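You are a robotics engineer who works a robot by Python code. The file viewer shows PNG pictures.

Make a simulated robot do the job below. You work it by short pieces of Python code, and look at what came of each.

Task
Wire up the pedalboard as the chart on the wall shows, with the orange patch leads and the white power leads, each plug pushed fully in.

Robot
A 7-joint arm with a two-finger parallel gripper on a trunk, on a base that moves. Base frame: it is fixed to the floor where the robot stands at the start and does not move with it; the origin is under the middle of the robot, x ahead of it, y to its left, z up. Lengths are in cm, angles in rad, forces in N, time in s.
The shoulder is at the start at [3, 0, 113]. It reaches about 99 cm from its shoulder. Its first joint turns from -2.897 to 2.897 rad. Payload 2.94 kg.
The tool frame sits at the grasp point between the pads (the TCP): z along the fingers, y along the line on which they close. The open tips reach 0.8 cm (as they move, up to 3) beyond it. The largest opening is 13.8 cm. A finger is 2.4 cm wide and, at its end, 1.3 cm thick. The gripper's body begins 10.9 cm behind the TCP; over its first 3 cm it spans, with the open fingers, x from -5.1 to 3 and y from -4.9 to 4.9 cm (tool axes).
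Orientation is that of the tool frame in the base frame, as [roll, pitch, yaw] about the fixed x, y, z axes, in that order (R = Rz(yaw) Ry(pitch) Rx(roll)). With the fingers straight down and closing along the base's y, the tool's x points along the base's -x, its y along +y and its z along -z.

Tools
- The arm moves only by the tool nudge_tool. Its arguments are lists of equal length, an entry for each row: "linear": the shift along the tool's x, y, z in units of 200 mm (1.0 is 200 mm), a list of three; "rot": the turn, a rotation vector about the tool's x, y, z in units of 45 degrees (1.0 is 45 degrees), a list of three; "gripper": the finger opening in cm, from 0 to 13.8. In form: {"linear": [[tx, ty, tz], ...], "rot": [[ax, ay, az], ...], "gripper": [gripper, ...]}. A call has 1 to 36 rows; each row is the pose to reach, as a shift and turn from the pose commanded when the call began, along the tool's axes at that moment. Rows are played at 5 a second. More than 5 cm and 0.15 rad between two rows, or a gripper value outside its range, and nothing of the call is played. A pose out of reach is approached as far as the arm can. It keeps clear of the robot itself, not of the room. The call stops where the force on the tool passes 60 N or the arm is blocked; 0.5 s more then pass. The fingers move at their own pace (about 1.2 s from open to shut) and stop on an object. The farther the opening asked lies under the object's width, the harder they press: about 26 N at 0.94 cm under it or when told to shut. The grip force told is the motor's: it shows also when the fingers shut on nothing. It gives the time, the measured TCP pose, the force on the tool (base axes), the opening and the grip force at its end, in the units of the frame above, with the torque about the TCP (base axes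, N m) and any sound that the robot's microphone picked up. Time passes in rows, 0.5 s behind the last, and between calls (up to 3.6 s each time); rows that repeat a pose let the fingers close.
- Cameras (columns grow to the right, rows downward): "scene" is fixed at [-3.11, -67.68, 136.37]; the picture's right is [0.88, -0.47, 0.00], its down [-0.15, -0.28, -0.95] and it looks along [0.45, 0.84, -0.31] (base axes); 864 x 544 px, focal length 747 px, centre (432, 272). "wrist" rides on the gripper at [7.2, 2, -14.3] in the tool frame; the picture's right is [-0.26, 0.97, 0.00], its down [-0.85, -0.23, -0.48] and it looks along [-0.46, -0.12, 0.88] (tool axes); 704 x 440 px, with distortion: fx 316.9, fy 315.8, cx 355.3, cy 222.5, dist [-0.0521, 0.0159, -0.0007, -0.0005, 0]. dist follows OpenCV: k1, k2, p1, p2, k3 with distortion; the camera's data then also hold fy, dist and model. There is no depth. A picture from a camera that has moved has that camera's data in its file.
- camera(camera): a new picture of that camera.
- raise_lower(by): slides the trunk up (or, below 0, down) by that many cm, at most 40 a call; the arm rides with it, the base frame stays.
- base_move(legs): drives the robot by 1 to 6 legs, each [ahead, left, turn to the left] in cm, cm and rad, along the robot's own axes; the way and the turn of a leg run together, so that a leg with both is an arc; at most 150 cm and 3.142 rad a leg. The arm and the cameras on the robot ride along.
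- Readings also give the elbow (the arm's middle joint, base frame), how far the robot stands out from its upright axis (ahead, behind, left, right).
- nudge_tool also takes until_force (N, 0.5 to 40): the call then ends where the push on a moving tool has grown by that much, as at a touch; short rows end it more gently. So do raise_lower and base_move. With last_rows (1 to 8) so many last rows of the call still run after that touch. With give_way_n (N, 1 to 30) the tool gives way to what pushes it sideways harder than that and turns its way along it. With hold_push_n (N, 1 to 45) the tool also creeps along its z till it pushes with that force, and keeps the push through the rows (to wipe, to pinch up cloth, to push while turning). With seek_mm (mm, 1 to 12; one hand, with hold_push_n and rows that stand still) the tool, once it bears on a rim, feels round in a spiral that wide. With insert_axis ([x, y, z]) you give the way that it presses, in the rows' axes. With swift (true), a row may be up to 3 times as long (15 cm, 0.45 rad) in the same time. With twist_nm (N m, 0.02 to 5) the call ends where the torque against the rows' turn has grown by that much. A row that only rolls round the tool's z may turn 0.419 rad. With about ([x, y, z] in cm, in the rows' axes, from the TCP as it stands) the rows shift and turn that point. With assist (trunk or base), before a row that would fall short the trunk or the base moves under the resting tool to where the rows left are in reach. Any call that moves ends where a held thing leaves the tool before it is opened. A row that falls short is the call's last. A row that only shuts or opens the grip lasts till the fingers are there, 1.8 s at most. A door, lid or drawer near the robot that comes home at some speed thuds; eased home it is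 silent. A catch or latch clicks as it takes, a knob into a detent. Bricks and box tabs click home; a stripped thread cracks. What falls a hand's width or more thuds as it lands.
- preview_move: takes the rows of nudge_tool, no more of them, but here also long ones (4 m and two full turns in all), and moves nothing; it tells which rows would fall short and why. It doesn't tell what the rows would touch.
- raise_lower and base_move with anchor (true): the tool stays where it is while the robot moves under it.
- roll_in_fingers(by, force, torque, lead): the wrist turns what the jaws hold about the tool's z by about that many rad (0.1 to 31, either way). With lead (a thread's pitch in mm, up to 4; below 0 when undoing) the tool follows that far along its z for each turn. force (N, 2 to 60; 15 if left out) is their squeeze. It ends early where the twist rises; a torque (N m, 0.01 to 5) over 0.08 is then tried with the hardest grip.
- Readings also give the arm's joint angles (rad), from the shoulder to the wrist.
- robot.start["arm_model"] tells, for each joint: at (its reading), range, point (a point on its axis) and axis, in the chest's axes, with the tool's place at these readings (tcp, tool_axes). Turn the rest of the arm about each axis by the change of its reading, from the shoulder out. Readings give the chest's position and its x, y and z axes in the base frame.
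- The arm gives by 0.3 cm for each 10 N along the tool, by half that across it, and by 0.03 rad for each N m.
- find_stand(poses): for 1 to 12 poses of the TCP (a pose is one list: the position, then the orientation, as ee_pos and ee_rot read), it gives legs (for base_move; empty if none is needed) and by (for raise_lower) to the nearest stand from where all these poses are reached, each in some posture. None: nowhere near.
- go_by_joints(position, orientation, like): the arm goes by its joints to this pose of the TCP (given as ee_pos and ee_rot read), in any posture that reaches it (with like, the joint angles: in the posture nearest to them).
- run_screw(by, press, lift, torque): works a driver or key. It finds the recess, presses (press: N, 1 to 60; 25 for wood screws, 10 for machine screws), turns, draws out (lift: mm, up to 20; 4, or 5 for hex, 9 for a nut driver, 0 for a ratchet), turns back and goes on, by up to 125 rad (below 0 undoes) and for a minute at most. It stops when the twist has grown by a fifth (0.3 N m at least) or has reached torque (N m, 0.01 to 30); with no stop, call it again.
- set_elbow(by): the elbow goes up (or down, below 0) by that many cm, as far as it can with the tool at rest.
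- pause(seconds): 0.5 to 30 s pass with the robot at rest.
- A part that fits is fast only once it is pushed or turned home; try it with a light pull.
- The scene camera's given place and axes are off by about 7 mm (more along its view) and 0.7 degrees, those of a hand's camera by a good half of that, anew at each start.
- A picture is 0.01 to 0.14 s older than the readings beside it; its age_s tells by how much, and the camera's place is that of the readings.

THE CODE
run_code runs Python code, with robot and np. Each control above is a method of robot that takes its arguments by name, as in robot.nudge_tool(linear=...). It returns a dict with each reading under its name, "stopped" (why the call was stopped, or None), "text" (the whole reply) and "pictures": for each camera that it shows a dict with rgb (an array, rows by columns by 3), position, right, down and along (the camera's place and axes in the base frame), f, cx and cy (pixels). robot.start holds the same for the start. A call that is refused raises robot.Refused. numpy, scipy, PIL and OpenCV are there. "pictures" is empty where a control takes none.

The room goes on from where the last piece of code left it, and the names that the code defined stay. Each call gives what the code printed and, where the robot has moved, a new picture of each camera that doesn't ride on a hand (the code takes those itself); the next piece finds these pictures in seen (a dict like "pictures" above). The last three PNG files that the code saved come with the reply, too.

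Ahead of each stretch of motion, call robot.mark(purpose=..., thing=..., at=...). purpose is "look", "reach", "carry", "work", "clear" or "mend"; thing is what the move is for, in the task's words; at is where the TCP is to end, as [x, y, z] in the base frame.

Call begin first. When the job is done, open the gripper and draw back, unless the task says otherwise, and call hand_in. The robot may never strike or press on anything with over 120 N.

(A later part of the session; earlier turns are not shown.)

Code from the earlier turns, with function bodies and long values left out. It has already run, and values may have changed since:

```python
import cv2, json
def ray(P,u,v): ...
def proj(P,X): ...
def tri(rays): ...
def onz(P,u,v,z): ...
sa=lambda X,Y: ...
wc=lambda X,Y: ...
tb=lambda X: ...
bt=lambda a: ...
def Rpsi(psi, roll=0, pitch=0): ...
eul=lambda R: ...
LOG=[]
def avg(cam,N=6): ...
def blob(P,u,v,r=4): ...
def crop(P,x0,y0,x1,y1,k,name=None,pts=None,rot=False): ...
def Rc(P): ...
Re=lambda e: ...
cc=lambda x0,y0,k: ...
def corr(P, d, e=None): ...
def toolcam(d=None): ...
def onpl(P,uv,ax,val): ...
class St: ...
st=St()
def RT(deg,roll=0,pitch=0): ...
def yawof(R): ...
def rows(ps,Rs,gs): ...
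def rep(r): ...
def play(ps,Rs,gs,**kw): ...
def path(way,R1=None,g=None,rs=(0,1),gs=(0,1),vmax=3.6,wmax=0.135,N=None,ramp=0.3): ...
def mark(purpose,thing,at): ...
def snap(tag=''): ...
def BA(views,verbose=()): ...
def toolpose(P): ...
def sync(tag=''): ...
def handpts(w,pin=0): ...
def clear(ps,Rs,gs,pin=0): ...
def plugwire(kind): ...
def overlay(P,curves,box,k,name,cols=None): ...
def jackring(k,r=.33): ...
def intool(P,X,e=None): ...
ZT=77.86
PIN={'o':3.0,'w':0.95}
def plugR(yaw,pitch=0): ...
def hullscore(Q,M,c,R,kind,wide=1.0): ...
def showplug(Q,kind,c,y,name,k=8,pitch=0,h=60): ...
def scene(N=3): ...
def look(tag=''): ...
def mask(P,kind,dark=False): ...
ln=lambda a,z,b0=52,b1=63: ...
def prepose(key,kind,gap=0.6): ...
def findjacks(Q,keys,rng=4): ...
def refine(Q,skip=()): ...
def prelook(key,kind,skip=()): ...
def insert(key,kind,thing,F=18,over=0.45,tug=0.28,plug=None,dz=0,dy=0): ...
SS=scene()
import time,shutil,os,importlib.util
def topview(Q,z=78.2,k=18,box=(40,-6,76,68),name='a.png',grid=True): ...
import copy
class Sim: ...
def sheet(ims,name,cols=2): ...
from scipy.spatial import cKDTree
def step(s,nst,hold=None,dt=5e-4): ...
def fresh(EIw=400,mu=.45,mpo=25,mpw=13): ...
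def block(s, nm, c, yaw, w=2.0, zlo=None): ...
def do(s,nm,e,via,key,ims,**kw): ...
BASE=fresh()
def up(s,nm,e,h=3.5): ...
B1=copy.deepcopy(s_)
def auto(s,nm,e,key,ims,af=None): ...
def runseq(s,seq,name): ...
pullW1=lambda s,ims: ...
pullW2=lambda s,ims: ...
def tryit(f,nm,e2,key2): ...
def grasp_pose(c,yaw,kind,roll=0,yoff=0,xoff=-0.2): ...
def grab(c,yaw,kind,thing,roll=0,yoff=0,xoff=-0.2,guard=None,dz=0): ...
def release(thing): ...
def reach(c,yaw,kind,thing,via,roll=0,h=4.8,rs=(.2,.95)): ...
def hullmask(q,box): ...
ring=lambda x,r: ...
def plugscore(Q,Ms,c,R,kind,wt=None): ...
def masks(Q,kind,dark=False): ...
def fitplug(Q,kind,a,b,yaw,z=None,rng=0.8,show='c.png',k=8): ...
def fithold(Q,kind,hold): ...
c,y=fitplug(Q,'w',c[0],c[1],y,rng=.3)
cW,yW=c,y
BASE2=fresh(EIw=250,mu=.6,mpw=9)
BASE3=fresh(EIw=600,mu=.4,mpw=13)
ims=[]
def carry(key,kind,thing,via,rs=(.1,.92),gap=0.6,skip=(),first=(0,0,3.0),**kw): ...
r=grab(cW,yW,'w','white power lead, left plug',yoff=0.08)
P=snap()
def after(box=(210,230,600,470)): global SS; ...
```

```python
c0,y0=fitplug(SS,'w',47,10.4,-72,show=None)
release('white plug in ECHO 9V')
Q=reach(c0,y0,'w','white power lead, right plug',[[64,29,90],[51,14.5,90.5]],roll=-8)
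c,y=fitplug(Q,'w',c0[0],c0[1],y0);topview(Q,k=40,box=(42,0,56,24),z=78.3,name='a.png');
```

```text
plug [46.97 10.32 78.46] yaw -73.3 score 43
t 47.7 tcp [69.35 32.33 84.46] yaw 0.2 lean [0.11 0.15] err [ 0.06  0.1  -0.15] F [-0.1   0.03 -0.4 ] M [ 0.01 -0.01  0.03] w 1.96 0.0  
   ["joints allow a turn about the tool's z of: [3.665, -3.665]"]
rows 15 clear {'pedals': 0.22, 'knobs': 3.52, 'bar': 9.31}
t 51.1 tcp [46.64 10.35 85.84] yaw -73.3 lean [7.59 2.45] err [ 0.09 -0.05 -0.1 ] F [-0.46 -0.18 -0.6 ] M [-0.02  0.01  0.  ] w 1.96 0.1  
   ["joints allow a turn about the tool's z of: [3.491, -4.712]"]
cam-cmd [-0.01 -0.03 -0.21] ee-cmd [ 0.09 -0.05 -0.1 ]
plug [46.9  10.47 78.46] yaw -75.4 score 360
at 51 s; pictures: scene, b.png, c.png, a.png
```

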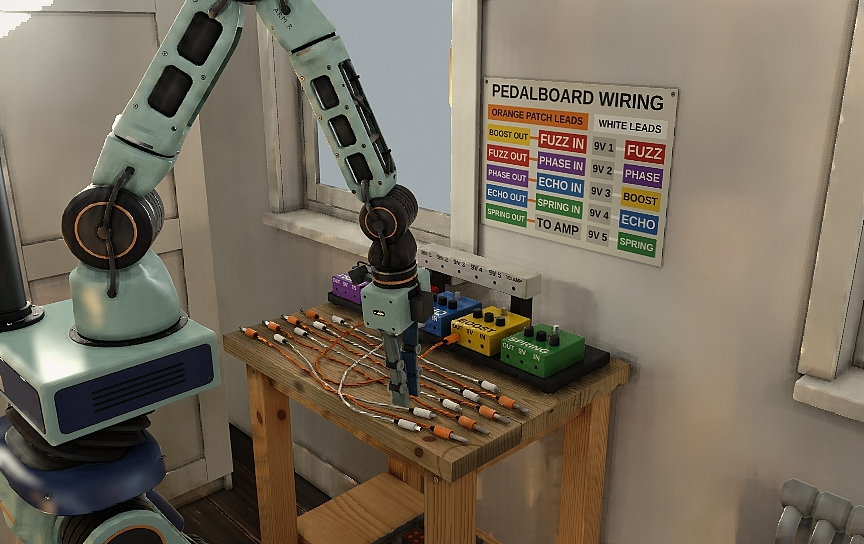

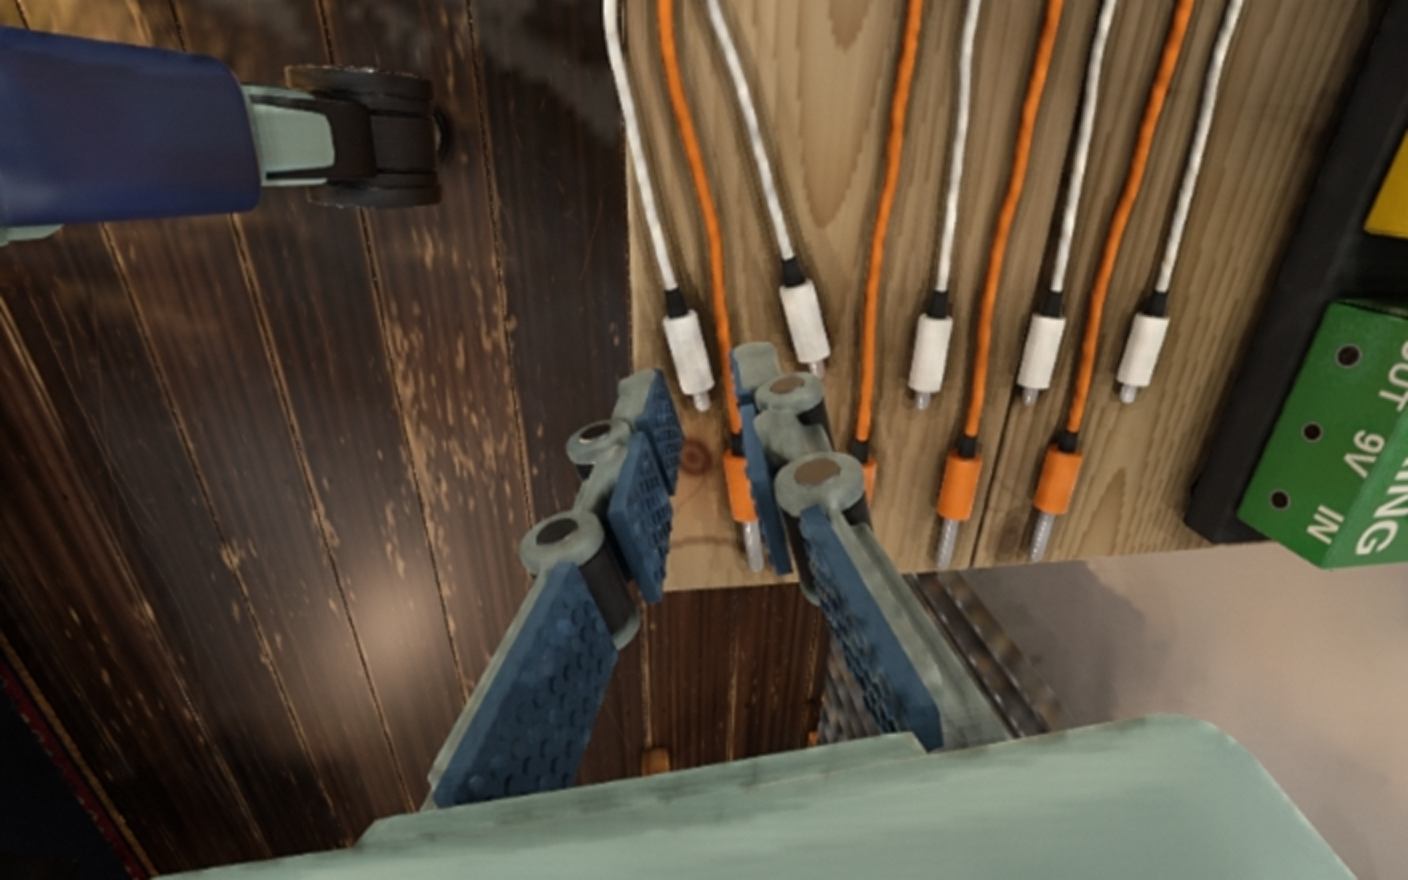

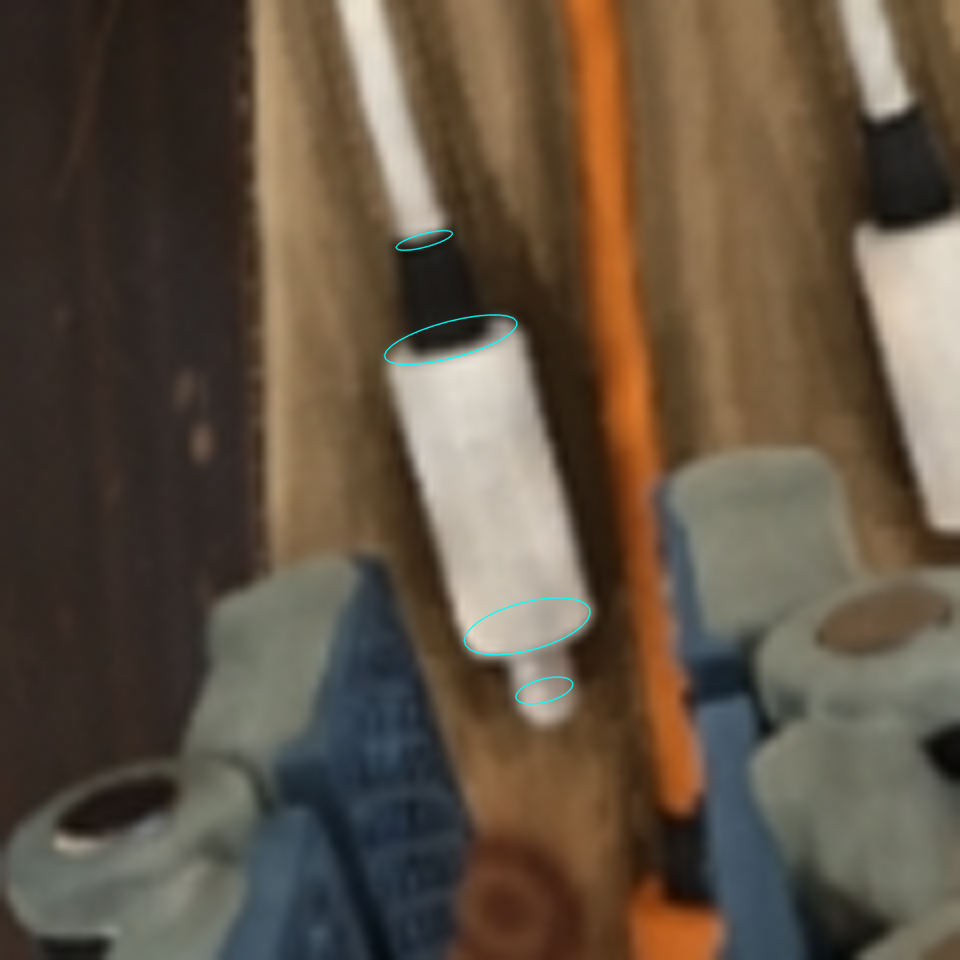

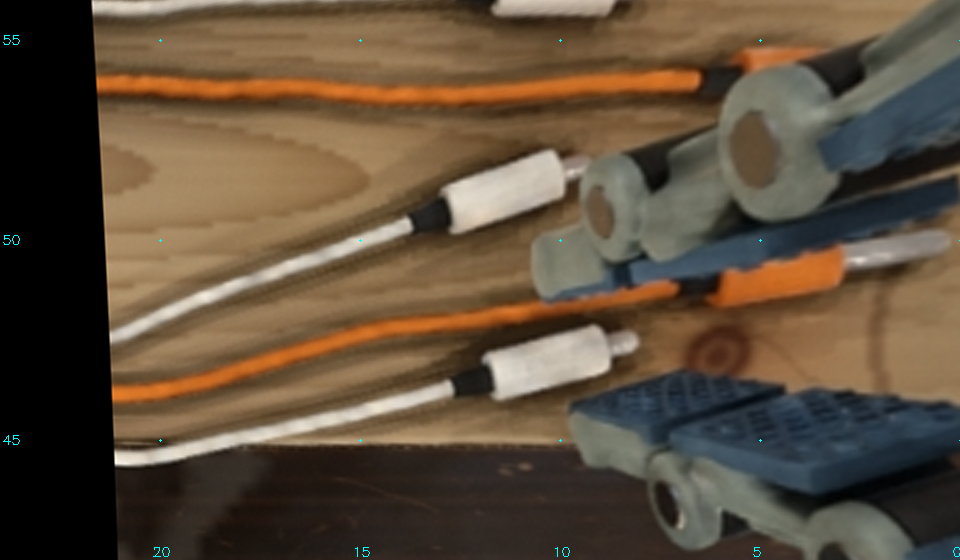

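```python
Q,ob=refine(Q);LOG[-1]['obs']=ob;c,y=fitplug(Q,'w',c[0],c[1],y,rng=.3,show=None)
r=grab(c,y,'w','white power lead, right plug',roll=-8,xoff=-0.35,dz=-0.05,guard=8)
P=snap();crop(P,260,140,460,340,5,'a.png');print(tb(toolpose(P)[0]),tb(st.p),st.hold)
p=prepose('v4','w');pl=path([tb(st.p)+[.5,.4,3.3],[60,18,94.5],[75,28.6,93.5],p+[1.7,0,0]],RT(0));print(robot.preview_move(**rows(*pl))['text'])
```

```text
jacks {'spO': 0.2, 'sp9': 0.0, 'spI': 0.2} shift [-0.03 -0.04 -0.03]
plug [46.86 10.44 78.46] yaw -75.4 score 360
rows 5 clear {'pedals': 21.09, 'knobs': 24.08, 'bar': 33.93}
t 54.4 tcp [46.31 10.64 81.12] yaw -75.3 lean [8.03 1.93] err [-0.09 -0.04  0.03] F [ 0.29 -0.08 -0.2 ] M [ 0.02 -0.01 -0.01] w 1.19 25.8  
   ['mean force: [-0.26, 0.39, 0.79]', "joints allow a turn about the tool's z of: [3.491, -4.887]"]
[46.26 10.67 81.2 ] [46.41 10.68 81.09] [-0.35  0.    2.66]
every row is in reach
at 54 s; pictures: scene, a.png
```

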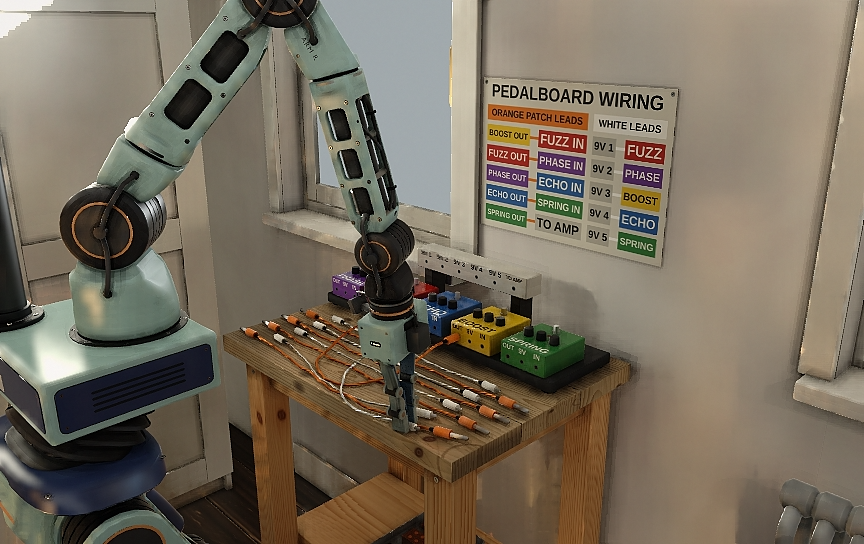

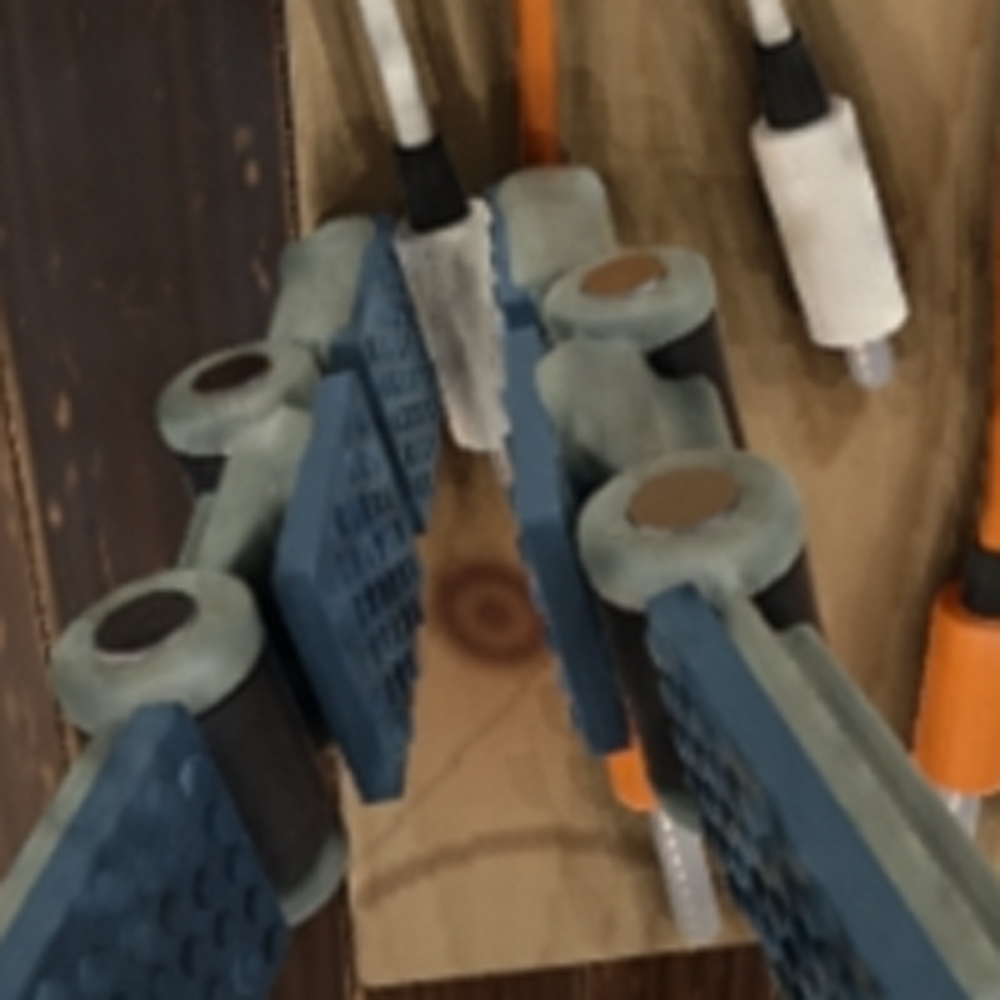

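```python
st.hold[2]=2.69
Q=carry('v4','w','white power lead to 9V 4',[[60,18,92],[75,28.6,91]],first=(.4,.3,3.3))
SS=scene();p,R=LOG[-1]['pose']
overlay(SS,[proj(SS,p+(c_+st.seen*[1,0,1])@R.T) for c_ in plugwire('w')]+[proj(SS,jackring('v4'))],(440,245,510,300),16,'a.png')
```

```text
rows 19 clear {'pedals': 3.91, 'knobs': 1.86, 'bar': 0.63}
t 58.4 tcp [79.77 29.91 91.81] yaw -0.1 lean [-0.   -0.32] err [-0.09  0.   -0.1 ] F [-0.44  1.05 -0.5 ] M [0.03 0.06 0.02] w 1.19 25.5  
   ["joints allow a turn about the tool's z of: [3.316, -3.316]"]
cam-cmd [-0.1   0.   -0.08] ee-cmd [-0.09  0.   -0.1 ]
jacks {'v1': 0.1, 'v2': 0.2, 'v3': 0.2, 'amp': 0.2} shift [-0.05  0.02  0.05]
jack in tool [-3.42 -0.01  2.68] hold [-0.35  0.    2.69] seen [-0.32  0.01  2.69]
at 58 s; pictures: scene, c.png, b.png, a.png
```

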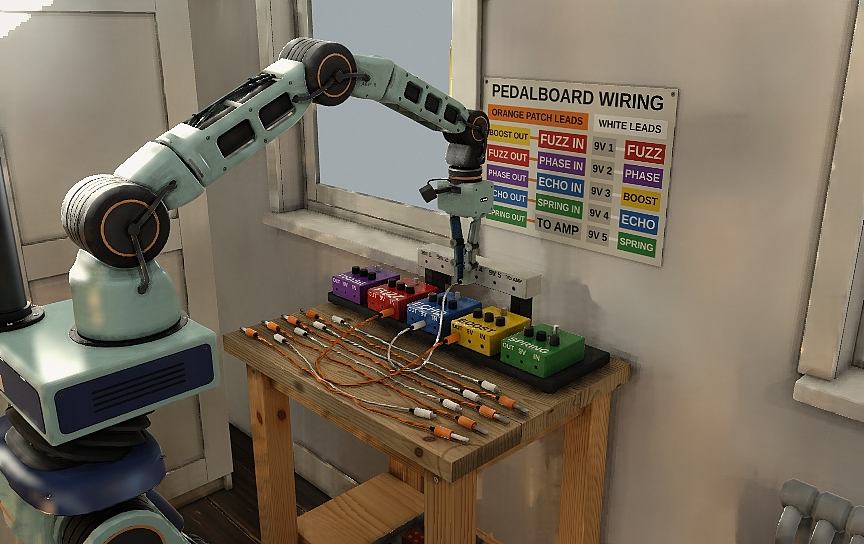

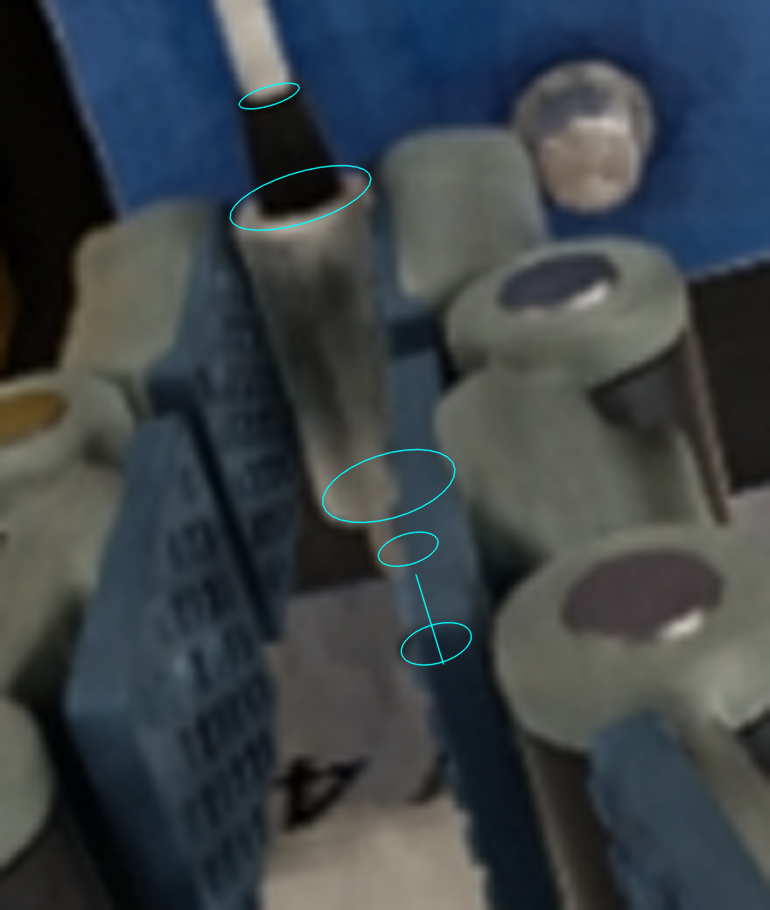

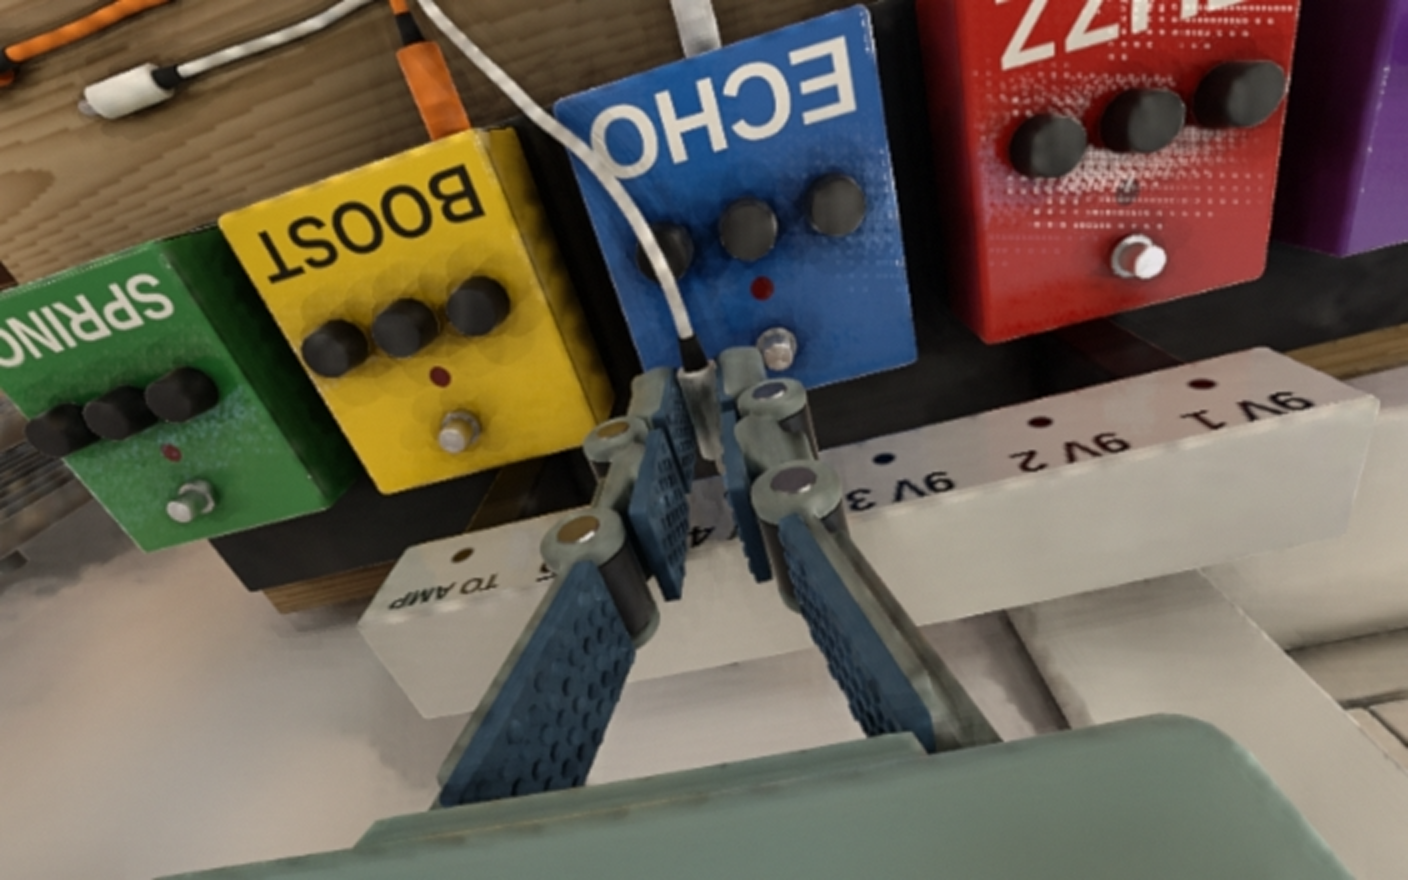

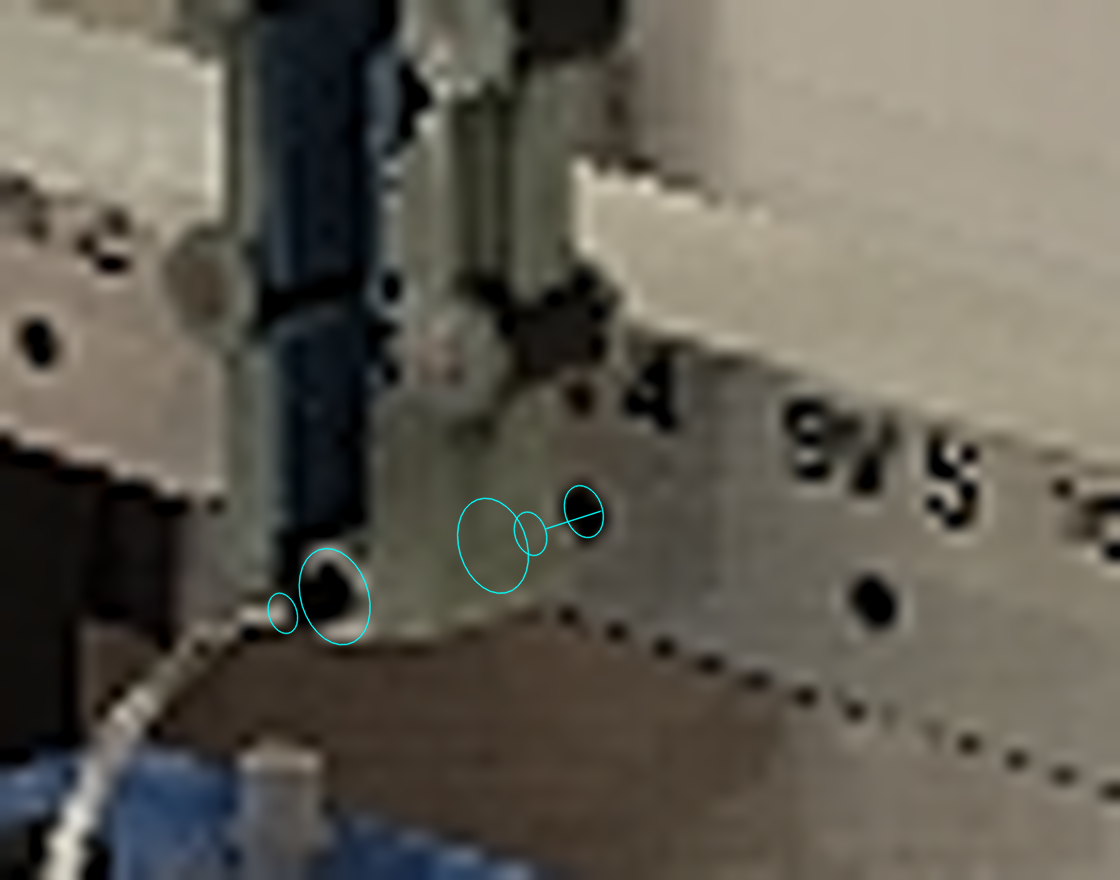

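```python
insert('v4','w','white plug into 9V 4',plug=[-0.35,0,2.68]);after();
```

```text
travel 1.67 gap 0.72 side [ 0.   -0.02  0.01]
t 60.0 tcp [81.49 29.88 91.9 ] yaw 0.0 lean [-0.63  0.15] err [-0.43 -0.02  0.05] F [-9.82 -1.05  1.  ] M [ 0.01  0.19 -0.01] w 1.19 25.8  
   ["joints allow a turn about the tool's z of: [3.316, -3.316]", 'heard: snap']
past home by 0.02
t 60.6 tcp [81.45 29.89 91.85] yaw -0.3 lean [0.46 0.03] err [ 0.19 -0.    0.  ] F [ 2.27 -0.41 -0.2 ] M [-0.03 -0.07 -0.02] w 1.19 25.6  
   ["joints allow a turn about the tool's z of: [3.316, -3.316]"]
at 61 s; pictures: scene, c.png, a.png, b.png
```

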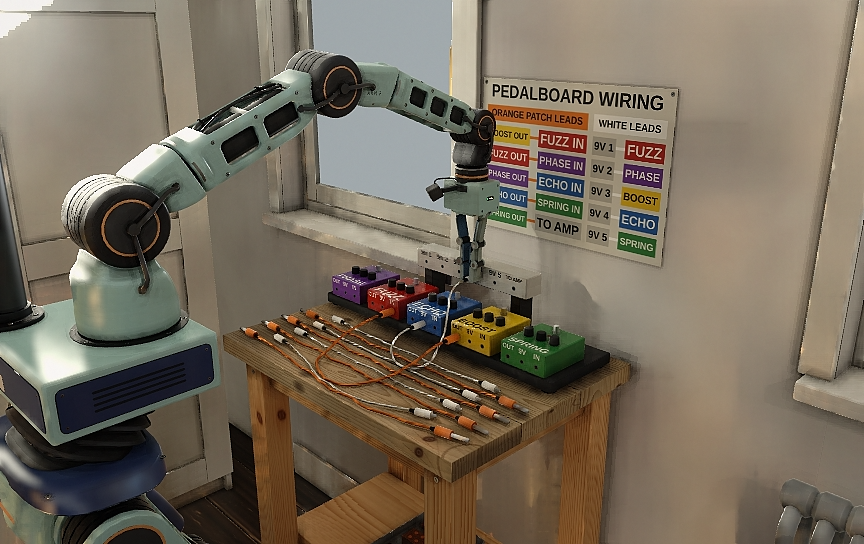

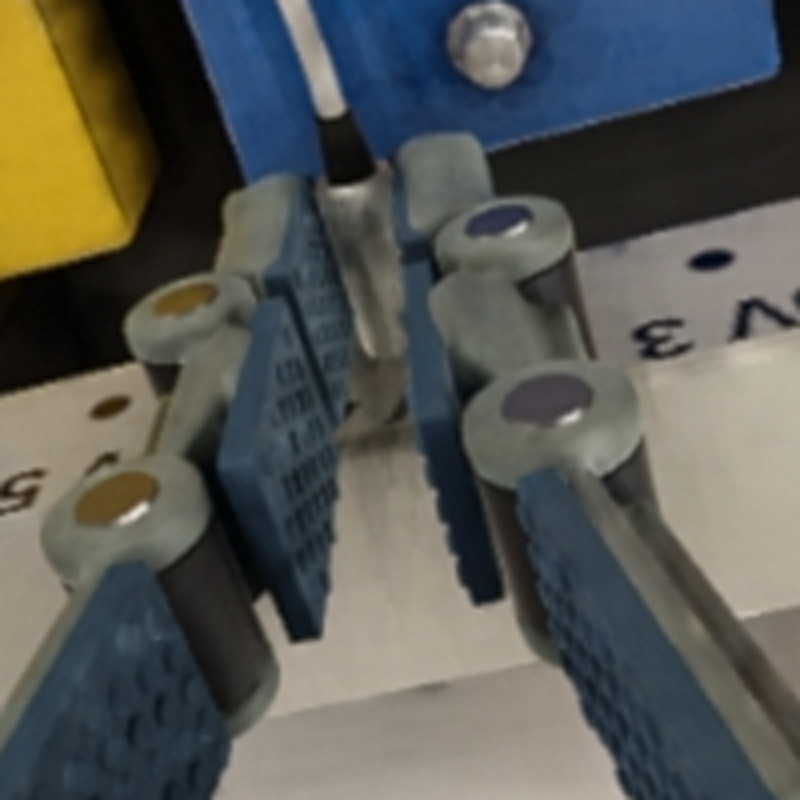

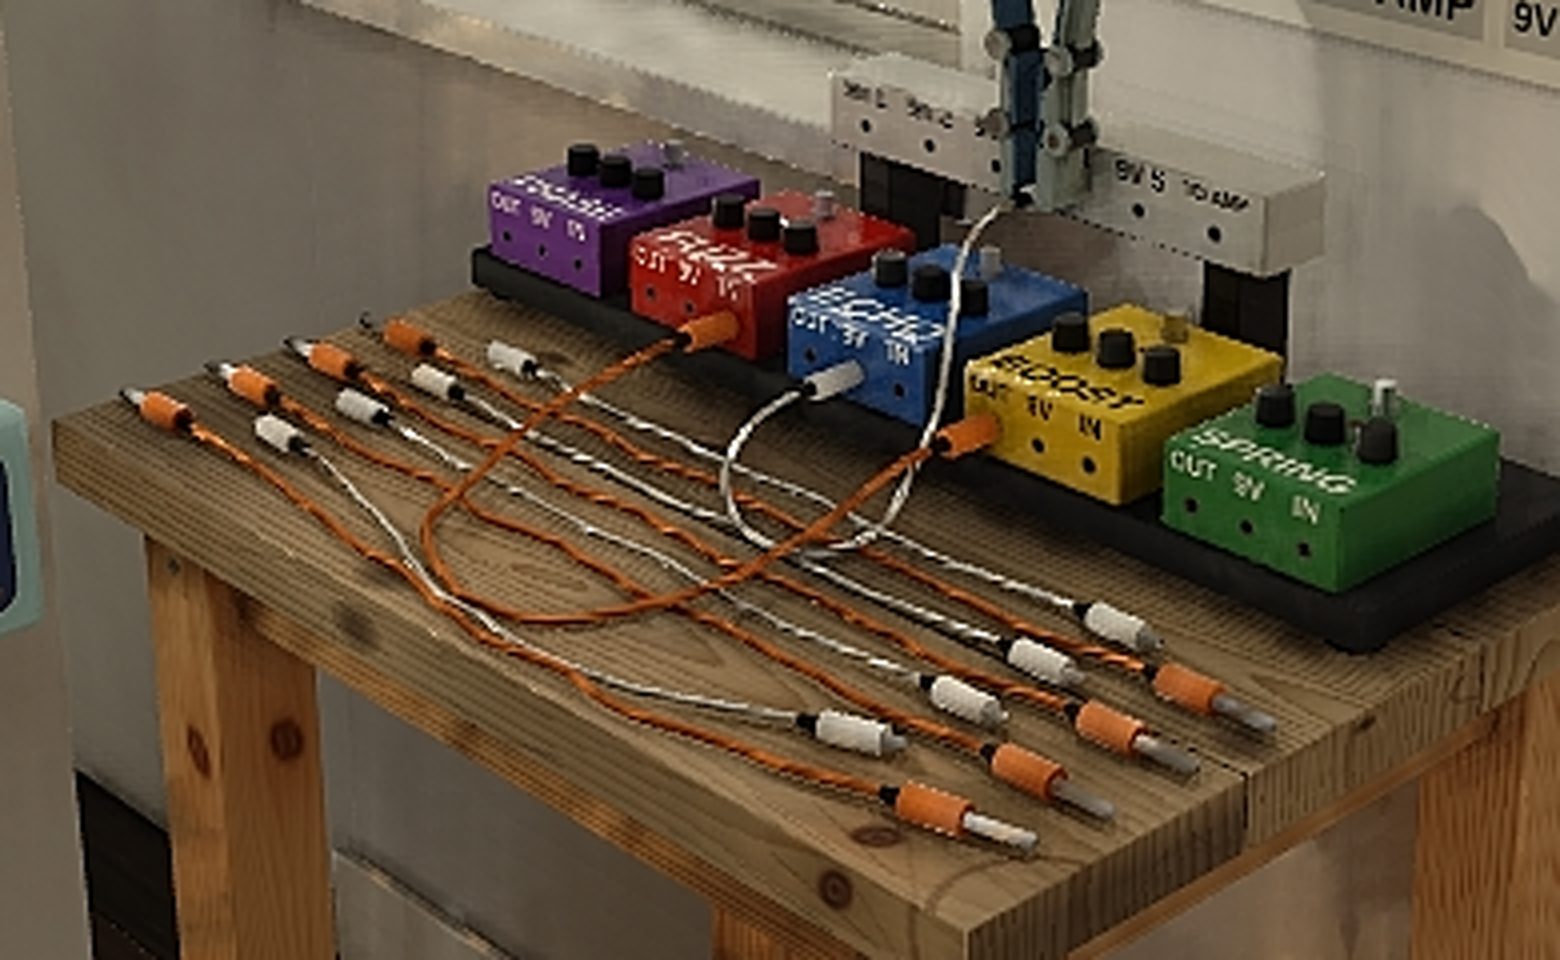

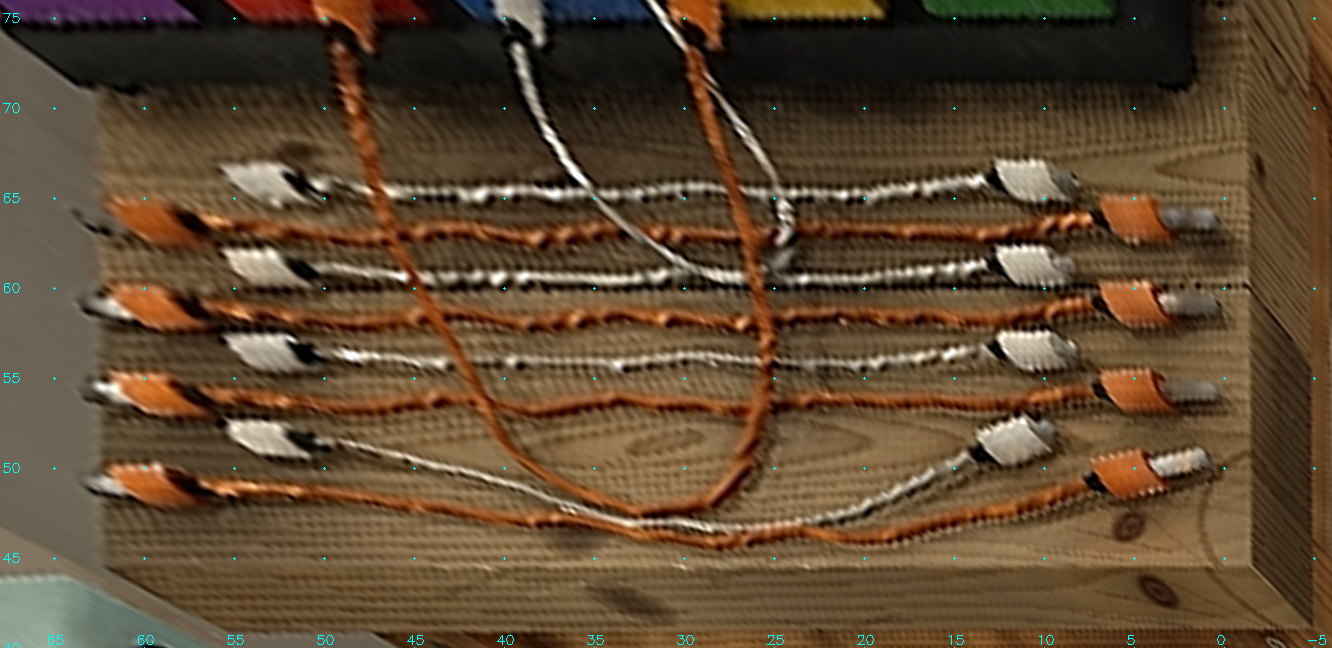

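```python
import textwrap
_src='''
def step(s,nst,hold=None,dt=5e-4):
    X,V,m=s.X,s.V,s.m[:,None];N=len(X);ks=2.0e6*s.ok;nl=s.lid.max()+1
    if not hasattr(s,'tw'):s.tw=np.zeros(nl)
    both=np.zeros(nl);GJ=np.zeros(nl)
    for nm,i in s.idx.items():
        both[s.lid[i[0]]]=s.fix[i[0]] and s.fix[i[-1]];GJ[s.lid[i[0]]]=s.gj*s.kb[i[5],0]/len(i)
    relax=np.where(both>0,1,1-dt/s.tau);jok=(s.ok[1:]&s.ok[:-1]);le=s.lid[:-1]
    for it in range(nst):
        if it%15==0:
            M=(X[1:]+X[:-1])/2;pr=cKDTree(M).query_pairs(2.6,output_type='ndarray')
            pr=pr[s.ok[pr[:,0]]&s.ok[pr[:,1]]&(np.abs(pr[:,0]-pr[:,1])>3)];I,Jj=pr.T;first=True
            near=np.where((X[:,0]>69)&(X[:,2]<94)&~s.fix)[0]
            dd=np.maximum(s.lo[None]-X[near,None],X[near,None]-s.hi[None]).max(2);bn,bb=np.where(dd<1.3);bn=near[bn]
        e=X[1:]-X[:-1];ln=np.sqrt((e*e).sum(1))+1e-9;t=e/ln[:,None];de=V[1:]-V[:-1]
        dv=(de*t).sum(1)
        fe=((ks*(ln-s.L)+150*s.ok*dv)[:,None])*t
        c=(t[1:]-t[:-1])*s.kb;g=np.zeros_like(t);g[1:]+=c;g[:-1]-=c
        t0,t1=t[:-1],t[1:];kb=(t0[:,[1,2,0]]*t1[:,[2,0,1]]-t0[:,[2,0,1]]*t1[:,[1,2,0]])*(jok/(1.001+(t0*t1).sum(1)))[:,None]
        gt=np.zeros_like(t);gt[1:]+=kb;gt[:-1]+=kb;gt/=ln[:,None]
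        s.tw=s.tw*relax+np.bincount(le,(gt*de).sum(1),nl)*dt
        g=(g-t*(g*t).sum(1)[:,None])/ln[:,None];fe=(fe+g+gt*(GJ*s.tw)[le,None])*s.ok[:,None]
        F=np.zeros_like(X);F[:-1]+=fe;F[1:]-=fe;F[:,2]-=981*s.m
        if len(I):
            d1,d2,r0=e[I],e[Jj],X[I]-X[Jj];a=ln[I]**2;ee=ln[Jj]**2;b=(d1*d2).sum(1);cq=(d1*r0).sum(1);f=(d2*r0).sum(1)
            u=np.clip((b*f-cq*ee)/(a*ee-b*b+1e-3),0,1);v=np.clip((b*u+f)/ee,0,1);u=np.clip((b*v-cq)/a,0,1)
            D=r0+d1*u[:,None]-d2*v[:,None];ds=np.sqrt((D*D).sum(1))+1e-9
            pen=s.r[I]*(1-u)+s.r[I+1]*u+s.r[Jj]*(1-v)+s.r[Jj+1]*v-ds
            h=np.where(pen>0)[0]
            if len(h):
                i,j,uu,vv=I[h],Jj[h],u[h,None],v[h,None];nn=D[h]/ds[h,None];fn=5e5*pen[h]*(1+8*pen[h])
                vr=V[i]*(1-uu)+V[i+1]*uu-V[j]*(1-vv)-V[j+1]*vv;vn=(vr*nn).sum(1);vt=vr-nn*vn[:,None];sp=np.sqrt((vt*vt).sum(1))+1e-6
                fc=nn*np.maximum(fn-100*vn,0)[:,None]-vt/sp[:,None]*np.minimum(s.mc*fn,500*sp)[:,None]
                np.add.at(F,np.r_[i,i+1,j,j+1],np.vstack([fc*(1-uu),fc*uu,-fc*(1-vv),-fc*vv]))
            if first:k=pen>-0.9;I,Jj=I[k],Jj[k];first=False
        V+=F/m*dt;V*=1-6*dt
        on=(X[:,0]>45.0)&(X[:,1]>-0.8)&(X[:,1]<63.4)&(X[:,2]>ZT-0.3)
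        jn=np.maximum(np.minimum(ZT+s.r-X[:,2],0.01)/dt-V[:,2],0)*on;V[:,2]+=jn
        sp=np.hypot(V[:,0],V[:,1])+1e-9;V[:,:2]*=np.maximum(1-s.mu*jn/sp,0)[:,None]
        if len(bn):
            q=X[bn]-np.clip(X[bn],s.lo[bb],s.hi[bb]);ds=np.sqrt((q*q).sum(1))+1e-9;nn=q/ds[:,None]
            vn=(V[bn]*nn).sum(1);jn=np.maximum(np.minimum(s.r[bn]+.1-ds,0.01)/dt-vn,0);vt=V[bn]-nn*vn[:,None];sp=np.sqrt((vt*vt).sum(1))+1e-9
            np.add.at(V,bn,nn*jn[:,None]-vt*np.minimum(0.3*jn/sp,1)[:,None])
        V[s.fix]=0
        if hold is not None:V[hold[0]]=hold[1]
        X+=V*dt
    s.Fmax=max(s.Fmax,(ks*(ln-s.L)).max()/981)
'''
exec(_src);Sim.step=step;Sim.mc=0.45
def setlead(s,nm,pl):
    # put a free lead where the pictures show it (polyline from right plug to left plug)
    t=Sim({nm:pl});s.X[s.idx[nm]]=t.X;s.V[s.idx[nm]]=0
B1.X[B1.idx['oe']]=BASE.X[BASE.idx['oe']];B1.step(300);B1.onscene(SS,(210,230,600,470),4,'b.png')
def pull(nm,e,key,via,yaws):return lambda s,ims:do(s,nm,e,[up(s,nm,e)+[0,1 if e=='L' else -1,0]]+via,key,ims,yaws=yaws)
pL=lambda nm,key,b:pull(nm,'L',key,[[62,70,98],[58,74,108],[62,60,106],[73,b+1.5,94]],[90,90,80,40,0])
pR=lambda nm,key,b:pull(nm,'R',key,[[58,-8,98],[56,-13,108],[61,4,107],[73,b-1.5,94]],[-90,-90,-80,-40,0])
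pRo=lambda nm,key,b:pull(nm,'R',key,[[53,-10,100],[50,-18,118],[58,0,113],[71,b-1.5,95]],[-90,-90,-80,-40,0])
t0=time.time()
sF=runseq(copy.deepcopy(B1),['ob L ecO','wb R bo9','wb L v3',pL('wa','v1',44.3),'wa R fu9','oc R ecI',pR('wc','v5',25),'wc L sp9','wd R v2','wd L ph9',pRo('od','amp',20.3),'od L spO','oe L phI','oe R fuO','oc L phO','ob R spI'],'a.png');print(time.time()-t0)
```

```text
ob L from [63.15 58.19 78.59] yaw 89 pitch 4 {} -> ecO {} {} | other [63.09  4.06 78.59] yaw -96
wb R from [60.8  10.23 78.49] yaw -90 pitch 4 {'oc': (-2.4, -0.2)} -> bo9 {} {} | other [60.71 51.27 78.49] yaw 102
wb L from [60.71 51.27 78.49] yaw 102 pitch 4 {} -> v3 {} {} | other [69.54 20.08 82.06] yaw 0
wa L from [65.47 52.37 78.49] yaw 90 pitch 4 {} -> v1 {} {} | other [63.08 48.   78.52] yaw -29
wa R from [63.08 48.   78.52] yaw -29 pitch 8 {} -> fu9 {} {} | other [81.75 44.3  89.22] yaw 0
oc R from [58.47  4.43 78.59] yaw -87 pitch 4 {} -> ecI {} {} | other [58.6  58.69 78.59] yaw 79
wc R from [56.18 10.26 78.49] yaw -79 pitch 4 {'od': (-2.4, -0.3)} -> v5 {} {} | other [54.31 13.94 78.52] yaw 117
wc L from [54.31 13.94 78.52] yaw 117 pitch 7 {'od': (1.3, -0.4)} -> sp9 {} {} | other [81.77 25.1  89.22] yaw -0
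wd R from [51.11 11.24 78.49] yaw -69 pitch 4 {'od': (2.2, -0.3)} -> v2 {} {} | other [51.86 54.02 78.46] yaw 100
wd L from [51.86 54.02 78.46] yaw 100 pitch 0 {'od': (-1.9, -0.1)} -> ph9 {} {} | other [81.75 39.51 89.22] yaw -0
od R from [53.83  4.38 78.59] yaw -86 pitch 4 {} -> amp {} {} | other [52.   13.99 78.59] yaw 78
od L from [52.   13.99 78.59] yaw 78 pitch 4 {} -> spO {} {'od': (2.0, 3.1)} | other [81.76 20.32 89.22] yaw -0
oe L from [48.64 58.16 78.59] yaw 86 pitch 4 {} -> phI {} {'wa': (-1.0, 1.6)} | other [48.31 10.03 78.59] yaw -83
oe R from [48.31 10.03 78.59] yaw -83 pitch 4 {} -> fuO {} {} | other [69.47 53.6  82.06] yaw -0
oc L from [58.59 58.69 78.59] yaw 80 pitch 4 {} -> phO {} {} | other [69.52 29.17 82.06] yaw -0
ob R from [62.93  3.96 78.6 ] yaw -123 pitch 6 {} -> spI {} {'od': (1.2, 0.5)} | other [69.49 35.36 82.06] yaw -0
95.69770169258118
at 61 s; pictures: b.png, a.png
```

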